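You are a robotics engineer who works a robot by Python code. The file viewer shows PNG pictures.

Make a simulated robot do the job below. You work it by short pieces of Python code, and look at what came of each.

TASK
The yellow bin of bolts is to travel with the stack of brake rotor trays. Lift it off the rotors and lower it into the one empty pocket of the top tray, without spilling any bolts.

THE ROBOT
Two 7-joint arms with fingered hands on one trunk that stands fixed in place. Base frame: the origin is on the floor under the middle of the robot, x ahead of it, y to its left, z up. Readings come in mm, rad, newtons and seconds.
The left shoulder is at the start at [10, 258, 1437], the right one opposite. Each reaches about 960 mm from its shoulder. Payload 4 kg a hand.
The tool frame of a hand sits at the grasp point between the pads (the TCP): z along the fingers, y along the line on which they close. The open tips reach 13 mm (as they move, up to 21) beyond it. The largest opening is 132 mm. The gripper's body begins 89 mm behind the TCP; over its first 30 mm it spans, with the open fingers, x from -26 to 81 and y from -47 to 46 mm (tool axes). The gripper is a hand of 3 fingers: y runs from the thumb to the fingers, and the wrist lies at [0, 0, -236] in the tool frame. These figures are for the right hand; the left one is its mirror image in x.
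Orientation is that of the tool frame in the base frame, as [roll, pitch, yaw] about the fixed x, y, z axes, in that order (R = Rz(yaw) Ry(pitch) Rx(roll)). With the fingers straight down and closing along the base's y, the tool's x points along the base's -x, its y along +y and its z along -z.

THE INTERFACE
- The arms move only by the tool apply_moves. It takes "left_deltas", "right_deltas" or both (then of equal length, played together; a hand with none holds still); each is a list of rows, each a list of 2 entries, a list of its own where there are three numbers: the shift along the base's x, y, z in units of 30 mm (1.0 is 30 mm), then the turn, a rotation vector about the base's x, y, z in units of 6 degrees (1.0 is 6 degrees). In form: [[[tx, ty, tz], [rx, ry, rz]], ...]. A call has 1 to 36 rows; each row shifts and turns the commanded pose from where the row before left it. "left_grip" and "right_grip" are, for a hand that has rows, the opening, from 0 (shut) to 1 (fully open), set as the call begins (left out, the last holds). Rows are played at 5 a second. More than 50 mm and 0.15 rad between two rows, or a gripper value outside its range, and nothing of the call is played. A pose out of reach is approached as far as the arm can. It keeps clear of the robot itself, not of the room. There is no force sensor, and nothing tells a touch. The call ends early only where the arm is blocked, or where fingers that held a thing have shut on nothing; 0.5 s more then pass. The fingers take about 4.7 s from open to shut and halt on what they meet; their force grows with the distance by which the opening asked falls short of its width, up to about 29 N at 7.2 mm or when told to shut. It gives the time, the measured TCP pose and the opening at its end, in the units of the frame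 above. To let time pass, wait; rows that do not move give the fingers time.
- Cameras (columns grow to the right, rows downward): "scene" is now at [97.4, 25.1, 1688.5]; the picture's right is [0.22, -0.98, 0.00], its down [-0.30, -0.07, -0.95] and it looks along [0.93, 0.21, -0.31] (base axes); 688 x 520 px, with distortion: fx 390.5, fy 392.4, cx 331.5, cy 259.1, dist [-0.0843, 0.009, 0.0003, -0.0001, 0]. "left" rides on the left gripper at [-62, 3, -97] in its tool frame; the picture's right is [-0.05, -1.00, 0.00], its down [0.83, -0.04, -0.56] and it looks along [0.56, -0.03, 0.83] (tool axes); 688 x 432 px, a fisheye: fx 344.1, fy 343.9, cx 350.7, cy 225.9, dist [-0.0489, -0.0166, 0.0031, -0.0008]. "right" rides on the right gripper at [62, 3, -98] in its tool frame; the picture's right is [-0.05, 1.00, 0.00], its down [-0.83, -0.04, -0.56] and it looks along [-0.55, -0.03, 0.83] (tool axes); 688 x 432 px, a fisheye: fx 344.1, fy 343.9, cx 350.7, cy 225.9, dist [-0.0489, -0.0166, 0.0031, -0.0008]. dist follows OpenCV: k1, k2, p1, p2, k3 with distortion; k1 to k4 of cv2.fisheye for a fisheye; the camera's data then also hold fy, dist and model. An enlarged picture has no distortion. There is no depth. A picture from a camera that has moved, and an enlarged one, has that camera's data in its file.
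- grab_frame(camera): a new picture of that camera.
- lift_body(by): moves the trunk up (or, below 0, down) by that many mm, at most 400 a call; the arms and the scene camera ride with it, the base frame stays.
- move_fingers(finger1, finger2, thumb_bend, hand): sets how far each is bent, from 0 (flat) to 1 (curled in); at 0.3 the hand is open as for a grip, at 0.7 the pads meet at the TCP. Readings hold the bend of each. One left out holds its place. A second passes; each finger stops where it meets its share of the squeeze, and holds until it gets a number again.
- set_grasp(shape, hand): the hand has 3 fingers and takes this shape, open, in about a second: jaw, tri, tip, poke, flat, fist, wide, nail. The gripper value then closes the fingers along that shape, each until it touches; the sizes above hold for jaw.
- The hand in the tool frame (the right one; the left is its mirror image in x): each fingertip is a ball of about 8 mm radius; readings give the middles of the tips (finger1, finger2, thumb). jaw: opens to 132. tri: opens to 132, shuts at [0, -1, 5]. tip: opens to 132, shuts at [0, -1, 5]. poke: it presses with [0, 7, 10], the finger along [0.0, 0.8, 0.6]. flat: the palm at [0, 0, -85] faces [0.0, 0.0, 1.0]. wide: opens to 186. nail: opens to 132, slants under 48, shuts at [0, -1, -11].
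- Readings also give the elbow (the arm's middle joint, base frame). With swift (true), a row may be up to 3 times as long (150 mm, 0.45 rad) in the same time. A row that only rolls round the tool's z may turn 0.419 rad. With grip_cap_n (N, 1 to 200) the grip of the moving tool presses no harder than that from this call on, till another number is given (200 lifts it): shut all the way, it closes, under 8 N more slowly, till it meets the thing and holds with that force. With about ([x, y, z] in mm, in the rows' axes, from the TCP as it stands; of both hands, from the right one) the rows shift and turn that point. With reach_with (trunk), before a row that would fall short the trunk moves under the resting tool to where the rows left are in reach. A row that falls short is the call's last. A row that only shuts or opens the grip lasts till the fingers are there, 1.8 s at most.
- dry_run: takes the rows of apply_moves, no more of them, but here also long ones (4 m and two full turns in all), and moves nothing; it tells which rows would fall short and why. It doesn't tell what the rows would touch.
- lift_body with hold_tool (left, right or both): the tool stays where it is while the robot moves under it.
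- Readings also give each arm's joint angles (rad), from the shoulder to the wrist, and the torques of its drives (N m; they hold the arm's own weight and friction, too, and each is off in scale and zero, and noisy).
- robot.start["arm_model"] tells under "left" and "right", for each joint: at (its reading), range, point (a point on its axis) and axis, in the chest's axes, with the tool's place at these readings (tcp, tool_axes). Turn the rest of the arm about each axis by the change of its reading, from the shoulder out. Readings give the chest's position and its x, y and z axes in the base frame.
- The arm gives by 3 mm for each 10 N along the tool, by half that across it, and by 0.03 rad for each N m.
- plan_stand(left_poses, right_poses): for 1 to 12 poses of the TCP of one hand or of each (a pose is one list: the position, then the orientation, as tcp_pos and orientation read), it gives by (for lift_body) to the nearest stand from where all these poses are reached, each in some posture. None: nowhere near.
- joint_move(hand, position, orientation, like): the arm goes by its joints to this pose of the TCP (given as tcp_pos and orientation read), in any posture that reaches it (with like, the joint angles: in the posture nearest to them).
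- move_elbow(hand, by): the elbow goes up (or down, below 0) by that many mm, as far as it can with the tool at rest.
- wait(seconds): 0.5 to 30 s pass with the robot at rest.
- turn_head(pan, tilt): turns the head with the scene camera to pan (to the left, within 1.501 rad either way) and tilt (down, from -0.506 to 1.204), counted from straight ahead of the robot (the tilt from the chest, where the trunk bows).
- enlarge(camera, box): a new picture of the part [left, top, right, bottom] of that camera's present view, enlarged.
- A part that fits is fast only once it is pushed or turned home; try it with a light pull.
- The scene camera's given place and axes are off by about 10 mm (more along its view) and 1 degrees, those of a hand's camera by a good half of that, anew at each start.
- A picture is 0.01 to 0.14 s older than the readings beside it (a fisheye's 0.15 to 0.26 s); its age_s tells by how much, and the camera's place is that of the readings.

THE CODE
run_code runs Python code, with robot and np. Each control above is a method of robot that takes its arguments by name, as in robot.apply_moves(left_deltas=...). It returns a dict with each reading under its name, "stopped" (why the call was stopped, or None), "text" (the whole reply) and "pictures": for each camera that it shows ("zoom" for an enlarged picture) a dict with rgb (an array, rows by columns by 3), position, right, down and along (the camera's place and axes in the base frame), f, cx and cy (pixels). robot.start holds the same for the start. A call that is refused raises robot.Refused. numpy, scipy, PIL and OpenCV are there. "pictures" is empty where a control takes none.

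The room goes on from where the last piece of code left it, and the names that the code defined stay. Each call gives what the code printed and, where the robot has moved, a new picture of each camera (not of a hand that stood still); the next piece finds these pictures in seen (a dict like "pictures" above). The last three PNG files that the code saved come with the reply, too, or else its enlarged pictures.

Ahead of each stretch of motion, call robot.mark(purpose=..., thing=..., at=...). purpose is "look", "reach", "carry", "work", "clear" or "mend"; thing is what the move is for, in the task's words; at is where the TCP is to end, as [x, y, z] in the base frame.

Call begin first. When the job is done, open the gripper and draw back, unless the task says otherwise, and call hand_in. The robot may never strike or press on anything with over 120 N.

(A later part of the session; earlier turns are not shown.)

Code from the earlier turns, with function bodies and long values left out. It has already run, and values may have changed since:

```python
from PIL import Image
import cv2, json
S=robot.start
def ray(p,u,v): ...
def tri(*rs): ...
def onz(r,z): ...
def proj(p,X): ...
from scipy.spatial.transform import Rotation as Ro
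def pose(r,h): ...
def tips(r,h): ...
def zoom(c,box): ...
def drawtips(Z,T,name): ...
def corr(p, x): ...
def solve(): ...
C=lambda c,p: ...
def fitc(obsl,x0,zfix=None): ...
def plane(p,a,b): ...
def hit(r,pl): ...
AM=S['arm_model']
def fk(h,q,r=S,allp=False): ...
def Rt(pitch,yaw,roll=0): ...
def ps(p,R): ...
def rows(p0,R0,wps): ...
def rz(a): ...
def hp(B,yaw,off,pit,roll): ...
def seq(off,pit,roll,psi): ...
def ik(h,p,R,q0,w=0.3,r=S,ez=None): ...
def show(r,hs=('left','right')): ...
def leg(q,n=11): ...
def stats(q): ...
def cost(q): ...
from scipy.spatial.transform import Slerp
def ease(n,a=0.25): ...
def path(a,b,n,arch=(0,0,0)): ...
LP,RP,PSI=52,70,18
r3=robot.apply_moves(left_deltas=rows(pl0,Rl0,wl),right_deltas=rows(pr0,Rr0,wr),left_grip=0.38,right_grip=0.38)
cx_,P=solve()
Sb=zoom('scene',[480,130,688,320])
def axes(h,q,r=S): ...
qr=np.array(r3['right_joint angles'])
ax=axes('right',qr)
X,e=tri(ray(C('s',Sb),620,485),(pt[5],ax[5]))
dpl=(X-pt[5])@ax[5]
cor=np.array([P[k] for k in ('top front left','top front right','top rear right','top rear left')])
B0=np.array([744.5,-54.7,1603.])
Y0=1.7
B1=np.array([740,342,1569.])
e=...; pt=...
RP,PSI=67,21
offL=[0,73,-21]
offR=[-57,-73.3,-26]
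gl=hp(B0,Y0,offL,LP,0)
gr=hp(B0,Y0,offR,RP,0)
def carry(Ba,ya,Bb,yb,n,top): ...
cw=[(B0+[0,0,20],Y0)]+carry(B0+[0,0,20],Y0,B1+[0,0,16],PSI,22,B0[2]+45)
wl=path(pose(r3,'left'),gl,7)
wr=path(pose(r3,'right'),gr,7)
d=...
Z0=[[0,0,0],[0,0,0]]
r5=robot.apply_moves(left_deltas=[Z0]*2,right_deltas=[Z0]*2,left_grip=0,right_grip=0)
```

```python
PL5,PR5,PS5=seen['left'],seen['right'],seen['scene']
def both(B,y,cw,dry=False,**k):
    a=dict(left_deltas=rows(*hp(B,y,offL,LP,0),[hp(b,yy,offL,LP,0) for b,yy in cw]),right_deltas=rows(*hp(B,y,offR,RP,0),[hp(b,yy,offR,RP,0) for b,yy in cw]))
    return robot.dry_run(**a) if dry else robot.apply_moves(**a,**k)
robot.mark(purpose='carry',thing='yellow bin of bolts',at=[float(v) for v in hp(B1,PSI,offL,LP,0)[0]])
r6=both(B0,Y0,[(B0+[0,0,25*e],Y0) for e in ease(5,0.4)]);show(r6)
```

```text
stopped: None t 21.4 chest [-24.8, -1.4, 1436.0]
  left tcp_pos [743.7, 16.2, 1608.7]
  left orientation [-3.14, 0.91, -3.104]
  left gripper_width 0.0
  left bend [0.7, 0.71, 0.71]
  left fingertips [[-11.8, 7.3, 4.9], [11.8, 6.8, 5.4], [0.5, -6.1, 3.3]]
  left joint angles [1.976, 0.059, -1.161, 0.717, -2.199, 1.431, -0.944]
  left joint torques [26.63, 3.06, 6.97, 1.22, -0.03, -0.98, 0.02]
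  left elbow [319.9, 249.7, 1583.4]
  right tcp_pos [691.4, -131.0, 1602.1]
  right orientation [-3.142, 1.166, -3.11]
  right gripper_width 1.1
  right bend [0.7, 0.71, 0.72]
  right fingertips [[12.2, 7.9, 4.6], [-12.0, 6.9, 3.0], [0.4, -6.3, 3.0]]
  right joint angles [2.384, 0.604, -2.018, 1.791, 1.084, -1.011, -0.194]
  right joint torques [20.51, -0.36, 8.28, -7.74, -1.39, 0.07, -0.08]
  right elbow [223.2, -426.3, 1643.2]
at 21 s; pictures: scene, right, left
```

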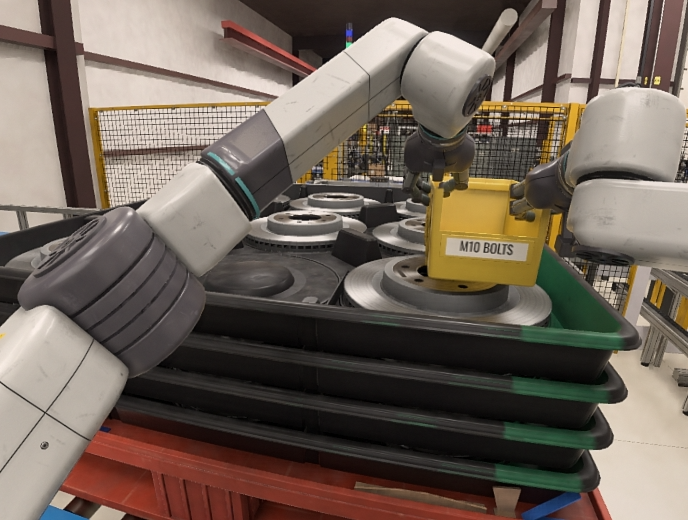

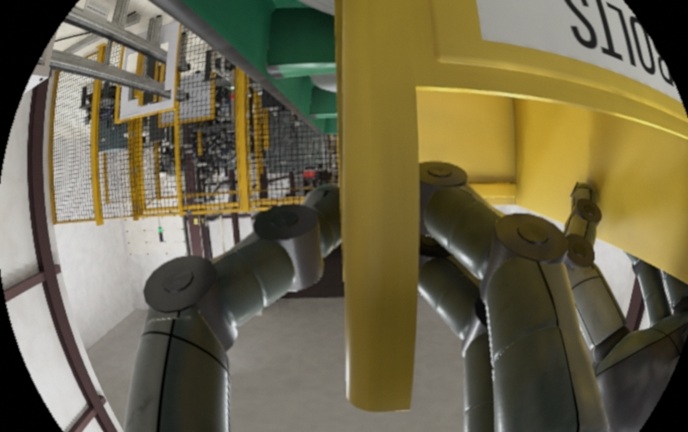

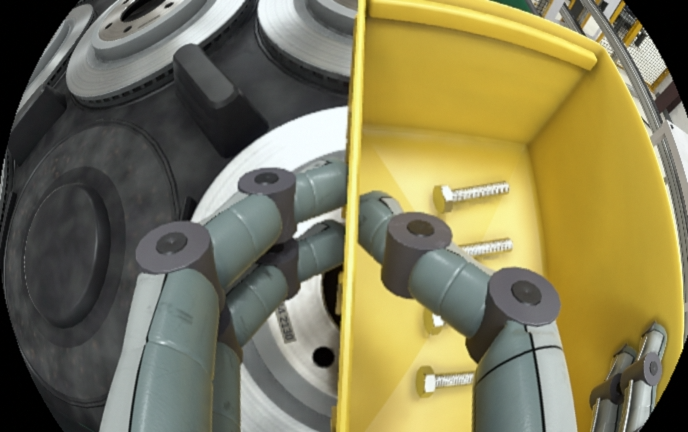

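```python
PL6,PR6,PS6=seen['left'],seen['right'],seen['scene']
Bc=B0+[0,0,25]
cw=carry(Bc,Y0,B1+[0,0,20],PSI,22,B0[2]+45)
d=both(Bc,Y0,cw+[(B1+[0,0,10],PSI),(B1+[0,0,-3],PSI)],dry=True)['text'];print(d)
if d.startswith('every row'):
    r7=both(Bc,Y0,cw);show(r7)
    print(hp(*cw[-1],offL,LP,0)[0],hp(*cw[-1],offR,RP,0)[0])
```

```text
every row is in reach
left fingertips at the last pose, as now bent (base frame): [[723.0, 420.0, 1552.0], [709.0, 414.0, 1533.0], [719.0, 404.0, 1544.0]]
right fingertips at the last pose, as now bent (base frame): [[711.0, 259.0, 1527.0], [719.0, 261.0, 1550.0], [718.0, 247.0, 1539.0]]
stopped: None t 26.2 chest [-24.7, 3.7, 1435.3]
  left tcp_pos [714.5, 413.2, 1567.2]
  left orientation [-3.138, 0.905, -2.769]
  left gripper_width 0.0
  left bend [0.7, 0.71, 0.71]
  left fingertips [[-11.8, 7.3, 4.9], [11.8, 6.8, 5.4], [0.2, -7.6, 2.4]]
  left joint angles [1.876, 0.82, -1.185, 1.185, -2.18, 1.482, -0.977]
  left joint torques [23.38, -2.75, 9.72, 0.15, -0.31, -0.88, -0.07]
  left elbow [248.6, 487.4, 1524.8]
  right tcp_pos [715.0, 254.7, 1562.4]
  right orientation [3.141, 1.166, -2.772]
  right gripper_width 1.5
  right bend [0.7, 0.71, 0.72]
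  right fingertips [[12.0, 7.7, 4.1], [-12.0, 6.9, 3.0], [0.4, -6.3, 3.0]]
  right joint angles [2.121, -0.276, -1.899, 0.932, 1.246, -0.803, -0.372]
  right joint torques [23.14, 10.11, 4.91, -9.37, -1.46, 0.06, -0.12]
  right elbow [286.1, -137.5, 1595.3]
[ 713.83913968  410.15137113 1568.        ] [ 713.05428639  253.14158161 1563.        ]
at 26 s; pictures: scene, right, left
```

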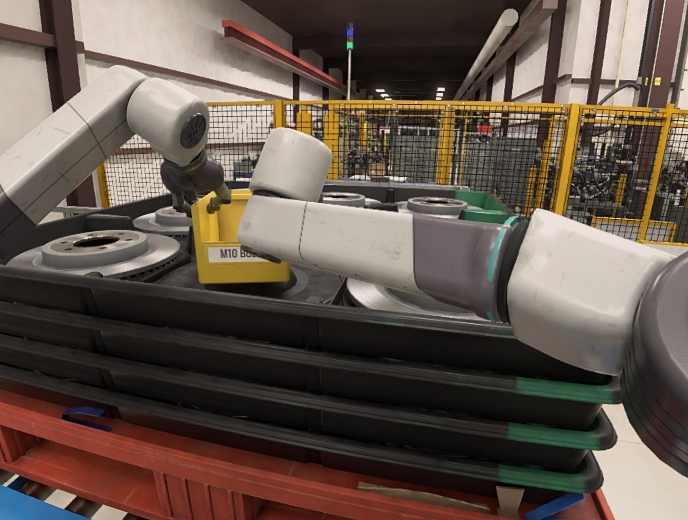

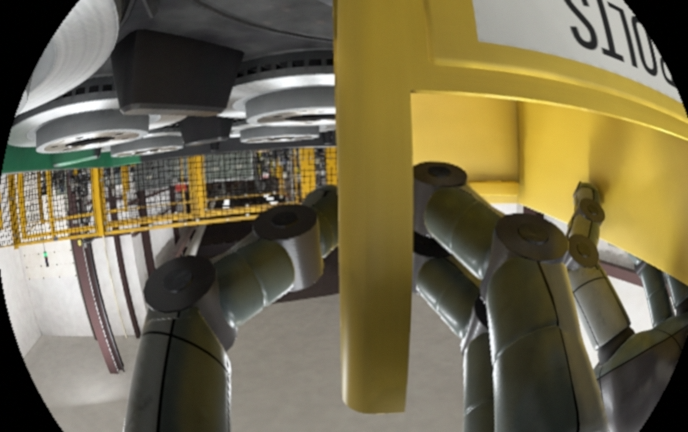

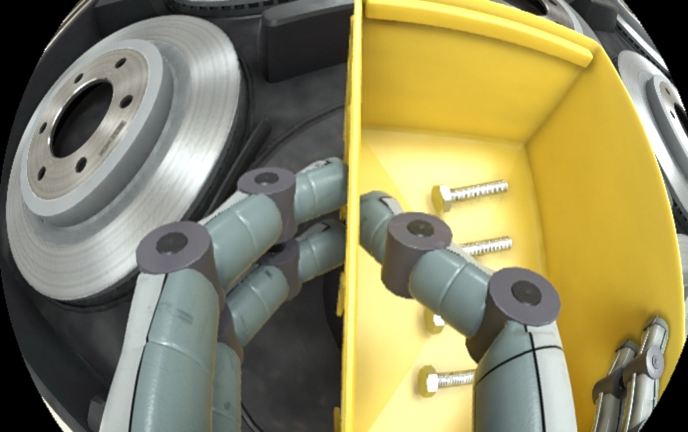

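```python
PL7,PR7,PS7=seen['left'],seen['right'],seen['scene']
def circ(c,r): return np.array([[c[0]+r*np.cos(a),c[1]+r*np.sin(a),c[2]] for a in np.linspace(0,2*np.pi,80)])
def over(p,name):
    im=p['rgb'].copy()
    for c,r in (((741,343,1428.5),88),((741,343,1428.5),175),((741,343,1446),75)):
        for u,v in proj(p,circ(c,r)):
            if abs(u)<2000 and abs(v)<2000: cv2.circle(im,(int(round(u)),int(round(v))),1,(255,0,0),-1)
    Image.fromarray(im).save(name)
Sc=zoom('scene',[140,180,360,330])
over(C('s',Sc),'a.png');over(C('l',PL7),'b.png')
```

```text
at 26 s; pictures: a.png, b.png
```

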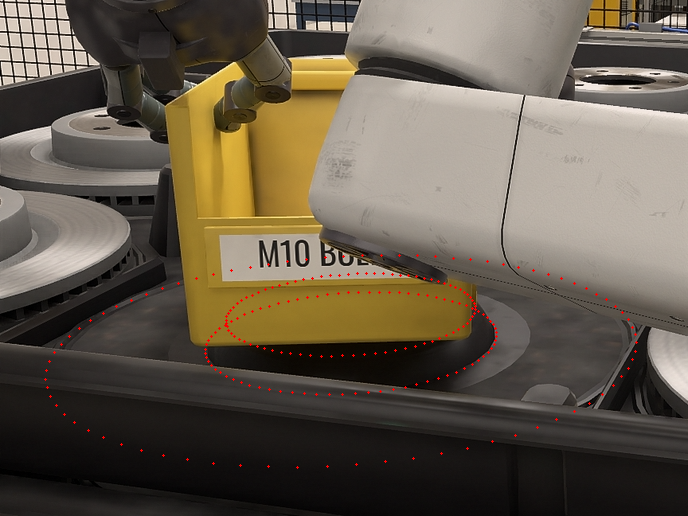

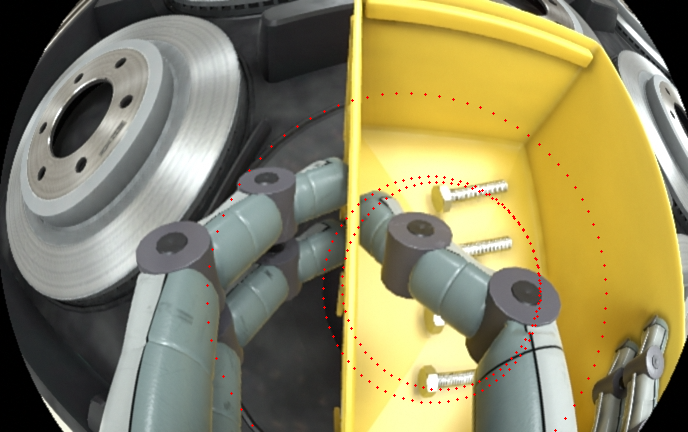

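```python
Bc=B1+[0,0,20]
r8=both(Bc,PSI,[(Bc+np.array([0,0,-20])*e,PSI) for e in (0.15,0.4,0.62,0.8,0.92,1.0)]);show(r8)
Bc=B1.copy()
```

```text
stopped: None t 27.7 chest [-24.8, 3.5, 1435.3]
  left tcp_pos [713.2, 412.9, 1548.2]
  left orientation [-3.139, 0.905, -2.771]
  left gripper_width 0.0
  left bend [0.7, 0.71, 0.71]
  left fingertips [[-11.8, 7.3, 4.9], [11.8, 6.8, 5.4], [0.2, -7.6, 2.4]]
  left joint angles [1.845, 0.846, -1.19, 1.23, -2.18, 1.464, -0.949]
  left joint torques [22.39, -0.61, 9.77, -0.14, -0.64, -0.75, -0.02]
  left elbow [245.7, 492.8, 1514.5]
  right tcp_pos [713.9, 255.5, 1543.2]
  right orientation [3.139, 1.166, -2.772]
  right gripper_width 1.5
  right bend [0.7, 0.71, 0.72]
  right fingertips [[12.0, 7.7, 4.1], [-12.0, 6.9, 3.0], [0.4, -6.3, 3.0]]
  right joint angles [2.103, -0.257, -1.918, 0.986, 1.189, -0.794, -0.305]
  right joint torques [22.85, 10.15, 4.5, -9.69, -1.27, -0.3, -0.12]
  right elbow [291.2, -145.8, 1591.5]
at 28 s; pictures: scene, right, left
```

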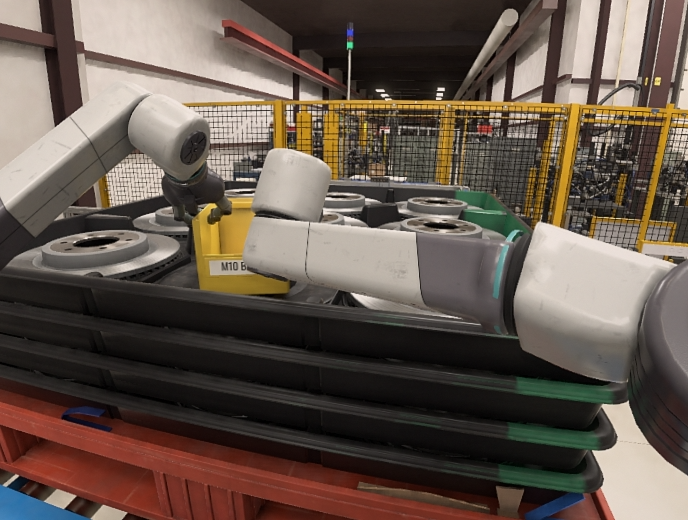

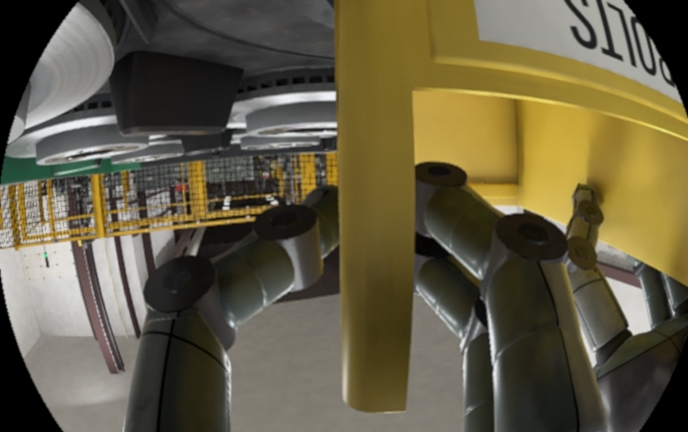

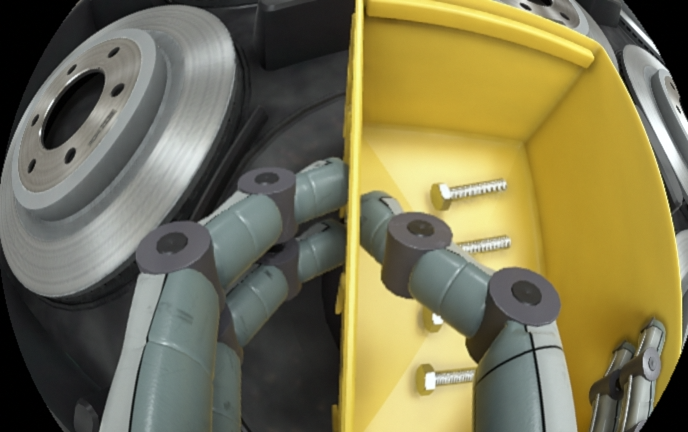

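```python
PL8,PR8,PS8=seen['left'],seen['right'],seen['scene']
r9=both(Bc,PSI,[(Bc+np.array([0,0,-3.2])*e,PSI) for e in (0.5,1.0)]);show(r9)
Bc=Bc+[0,0,-3.2]
```

```text
stopped: None t 28.6 chest [-25.5, 3.2, 1434.9]
  left tcp_pos [713.9, 412.8, 1545.8]
  left orientation [-3.135, 0.909, -2.765]
  left gripper_width 0.0
  left bend [0.7, 0.71, 0.71]
  left fingertips [[-11.8, 7.3, 4.9], [11.8, 6.8, 5.4], [0.2, -7.6, 2.4]]
  left joint angles [1.841, 0.852, -1.192, 1.237, -2.182, 1.459, -0.944]
  left joint torques [20.35, -1.9, 8.06, -0.48, -0.13, -0.01, -0.1]
  left elbow [243.3, 493.1, 1511.9]
  right tcp_pos [713.4, 254.3, 1540.0]
  right orientation [-3.14, 1.167, -2.77]
  right gripper_width 1.5
  right bend [0.7, 0.71, 0.72]
  right fingertips [[12.0, 7.7, 4.1], [-12.0, 6.9, 3.0], [0.4, -6.3, 3.0]]
  right joint angles [2.1, -0.253, -1.922, 0.993, 1.176, -0.792, -0.295]
  right joint torques [20.14, 8.86, 4.13, -7.8, -0.64, -0.48, -0.19]
  right elbow [292.0, -146.0, 1591.1]
at 29 s; pictures: scene
```

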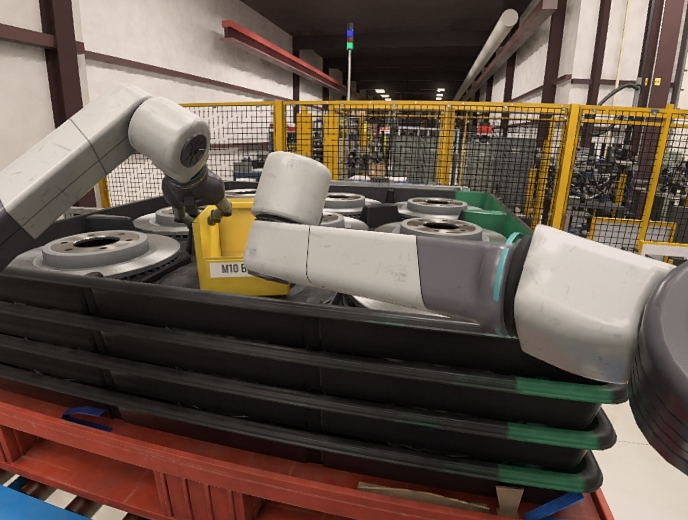

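```python
robot.mark(purpose='clear',thing='yellow bin of bolts',at=[570,385,1680])
r10=robot.apply_moves(left_deltas=[Z0],right_deltas=[Z0],left_grip=0.38,right_grip=0.38);show(r10)
def bez(a,c,b,Rb,n):
    sl=Slerp([0,1],Ro.from_matrix([a[1],Rb]))
    return [((1-s)**2*a[0]+2*s*(1-s)*np.array(c)+s*s*np.array(b),sl(min(1,s*s)).as_matrix()) for s in ease(n,0.35)]
al,ar=pose(r10,'left'),pose(r10,'right')
wl=bez(al,al[0]-al[1][:,2]*100,[570,385,1680],al[1],12)
wr=bez(ar,ar[0]-ar[1][:,2]*150,[510,130,1635],ar[1],12)
print([(ar[1].T@(p-ar[0])).round().tolist() for p,_ in wr])
print([(al[1].T@(p-al[0])).round().tolist() for p,_ in wl])
print(robot.dry_run(left_deltas=rows(*al,wl),right_deltas=rows(*ar,wr))['text'])
```

```text
stopped: None t 31.0 chest [-25.3, 2.7, 1434.9]
  left tcp_pos [714.9, 409.7, 1546.7]
  left orientation [-3.137, 0.908, -2.771]
  left gripper_width 50.3
  left bend [0.55, 0.55, 0.54]
  left fingertips [[-12.2, 32.8, 5.5], [12.0, 33.1, 5.5], [0.4, -34.6, 4.3]]
  left joint angles [1.84, 0.845, -1.192, 1.236, -2.183, 1.461, -0.941]
  left joint torques [20.89, -2.52, 8.71, 0.47, 0.23, -0.65, -0.07]
  left elbow [243.5, 492.7, 1514.9]
  right tcp_pos [713.5, 251.5, 1541.2]
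  right orientation [-3.139, 1.166, -2.77]
  right gripper_width 48.6
  right bend [0.55, 0.55, 0.55]
  right fingertips [[12.2, 33.5, 5.8], [-11.8, 32.6, 4.7], [0.7, -34.8, 4.4]]
  right joint angles [2.103, -0.241, -1.922, 1.012, 1.169, -0.794, -0.286]
  right joint torques [21.9, 6.85, 5.14, -7.76, -0.8, 0.33, -0.13]
  right elbow [296.1, -148.9, 1592.2]
[[0.0, -0.0, -5.0], [0.0, -0.0, -18.0], [0.0, -1.0, -40.0], [0.0, -2.0, -70.0], [1.0, -6.0, -105.0], [1.0, -10.0, -138.0], [2.0, -16.0, -169.0], [3.0, -23.0, -199.0], [4.0, -30.0, -223.0], [5.0, -35.0, -239.0], [6.0, -39.0, -249.0], [6.0, -40.0, -252.0]]
[[-0.0, 0.0, -3.0], [-0.0, 0.0, -12.0], [-0.0, 1.0, -27.0], [-1.0, 2.0, -49.0], [-2.0, 4.0, -74.0], [-4.0, 7.0, -99.0], [-6.0, 11.0, -124.0], [-9.0, 16.0, -149.0], [-12.0, 21.0, -169.0], [-15.0, 25.0, -184.0], [-16.0, 28.0, -193.0], [-16.0, 29.0, -196.0]]
every row is in reach
left fingertips at the last pose, as now bent (base frame): [[569.0, 419.0, 1685.0], [555.0, 414.0, 1666.0], [585.0, 354.0, 1676.0]]
right fingertips at the last pose, as now bent (base frame): [[498.0, 161.0, 1621.0], [507.0, 165.0, 1643.0], [526.0, 100.0, 1632.0]]
at 31 s; pictures: scene, right, left
```

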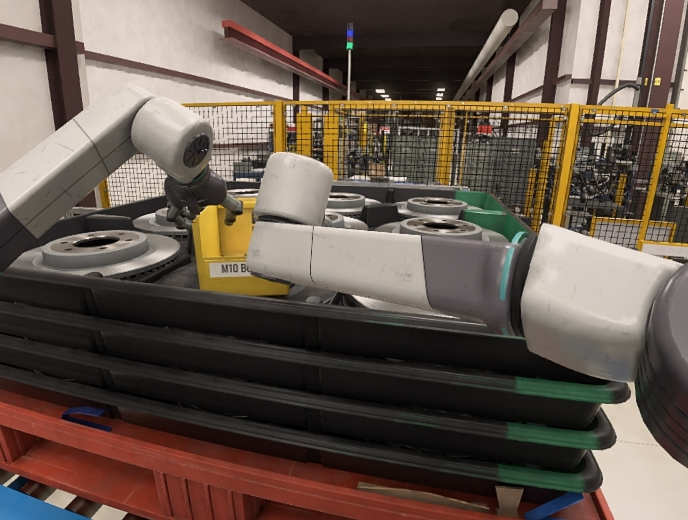

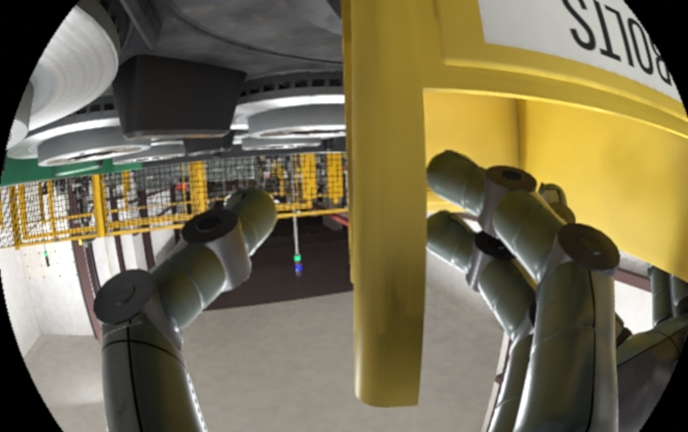

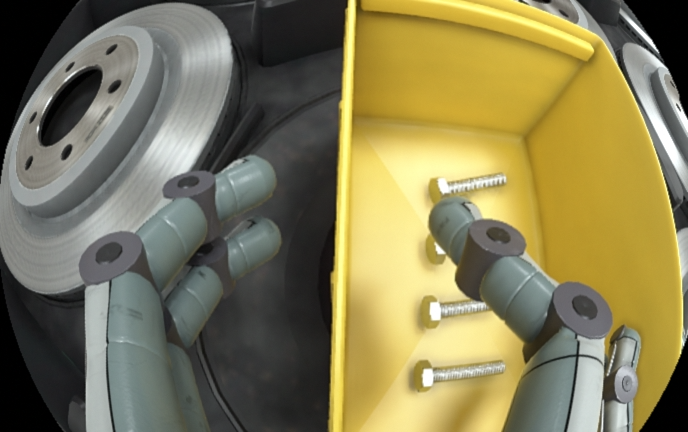

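```python
r11=robot.apply_moves(left_deltas=rows(*al,wl),right_deltas=rows(*ar,wr),left_grip=0.8,right_grip=0.8);show(r11)
Sd=zoom('scene',[120,170,380,340]);Ld=zoom('left',[200,0,600,340])
```

```text
stopped: None t 34.5 chest [-27.2, 1.8, 1435.0]
  left tcp_pos [569.4, 384.4, 1679.3]
  left orientation [-3.137, 0.908, -2.769]
  left gripper_width 104.3
  left bend [0.38, 0.38, 0.39]
  left fingertips [[-11.6, 59.7, 5.6], [12.2, 60.4, 4.9], [0.2, -62.0, 4.0]]
  left joint angles [2.082, 0.897, -1.101, 1.419, -2.087, 1.829, -0.937]
  left joint torques [16.12, -5.28, 6.91, -1.36, -0.01, -0.63, -0.05]
  left elbow [210.8, 505.9, 1564.3]
  right tcp_pos [509.1, 129.0, 1634.1]
  right orientation [-3.139, 1.166, -2.77]
  right gripper_width 104.9
  right bend [0.38, 0.38, 0.38]
  right fingertips [[12.0, 60.7, 5.0], [-12.2, 61.0, 6.4], [0.2, -62.4, 5.5]]
  right joint angles [2.482, 0.29, -1.749, 1.908, 1.243, -1.082, -0.051]
  right joint torques [14.5, 4.2, 6.08, -8.64, -1.05, 0.15, -0.06]
  right elbow [219.5, -322.8, 1698.0]
at 35 s; pictures: scene, right, left, 075_zoom.png, 076_zoom.png
```

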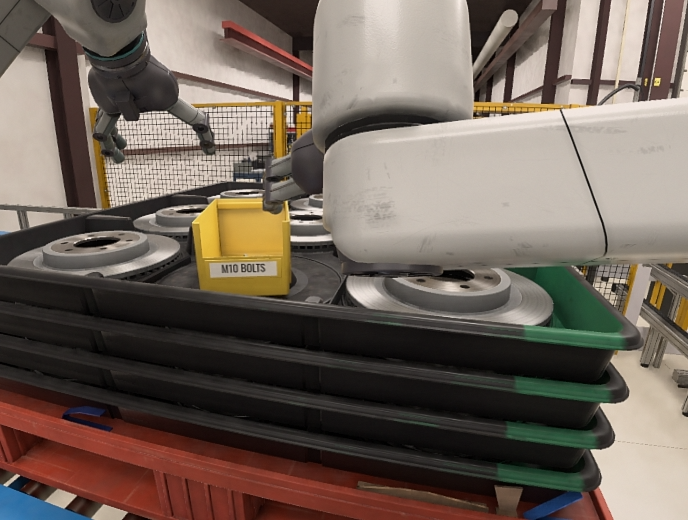

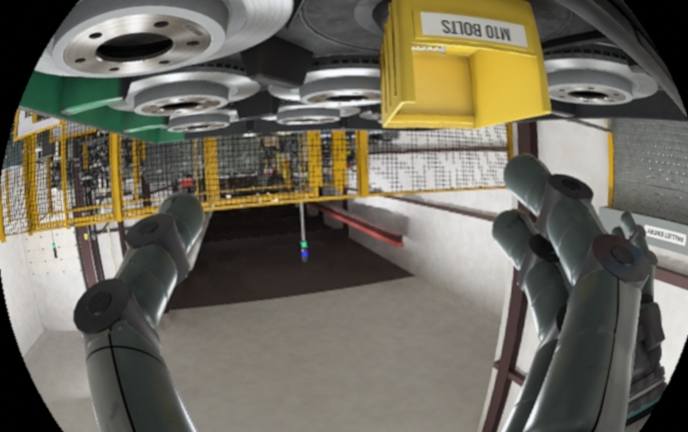

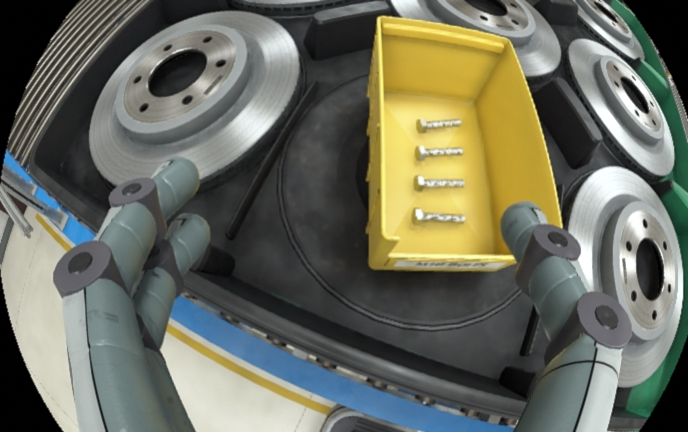

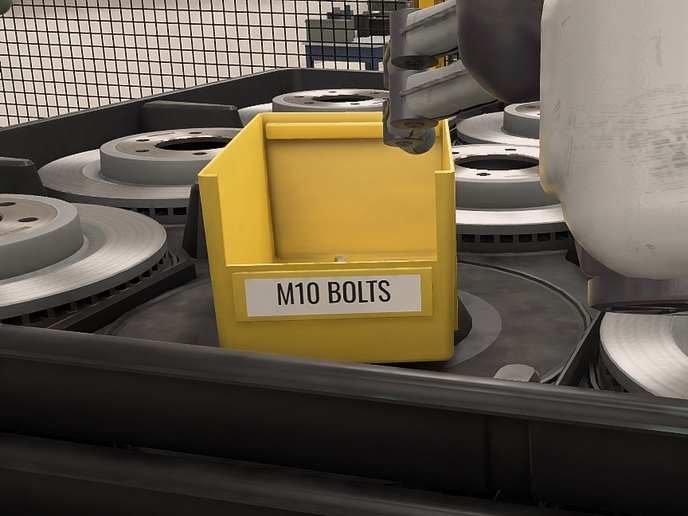

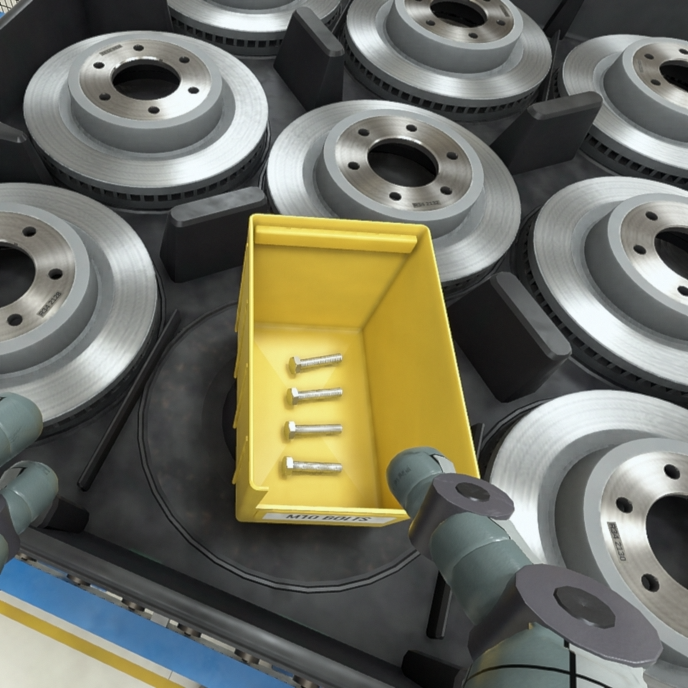

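```python
fl=tri(ray(C('s',Sd),199,175),ray(C('l',Ld),250,489));rl=tri(ray(C('s',Sd),260,113),ray(C('l',Ld),250,214))
fr=tri(ray(C('s',Sd),454,172),ray(C('r',seen['right']),383,127))
rr=onz(ray(C('l',Ld),428,225),fl[0][2]);print(fl,rl,fr,rr,'centre',(fl[0]+rl[0]+fr[0]+rr)/4)
```

```text
(array([ 604.5,  370.2, 1568.5]), [1.1, 1.1]) (array([ 821.6,  455.2, 1567.9]), [1.8, 1.8]) (array([ 627. ,  211.1, 1584.6]), [12.8, 12.8]) [ 874.4  319.  1568.5] centre [ 731.875  338.875 1572.375]
at 35 s; pictures: none, as the robot has not moved
```

Request:
hand_in()

```text
Handed in.
```

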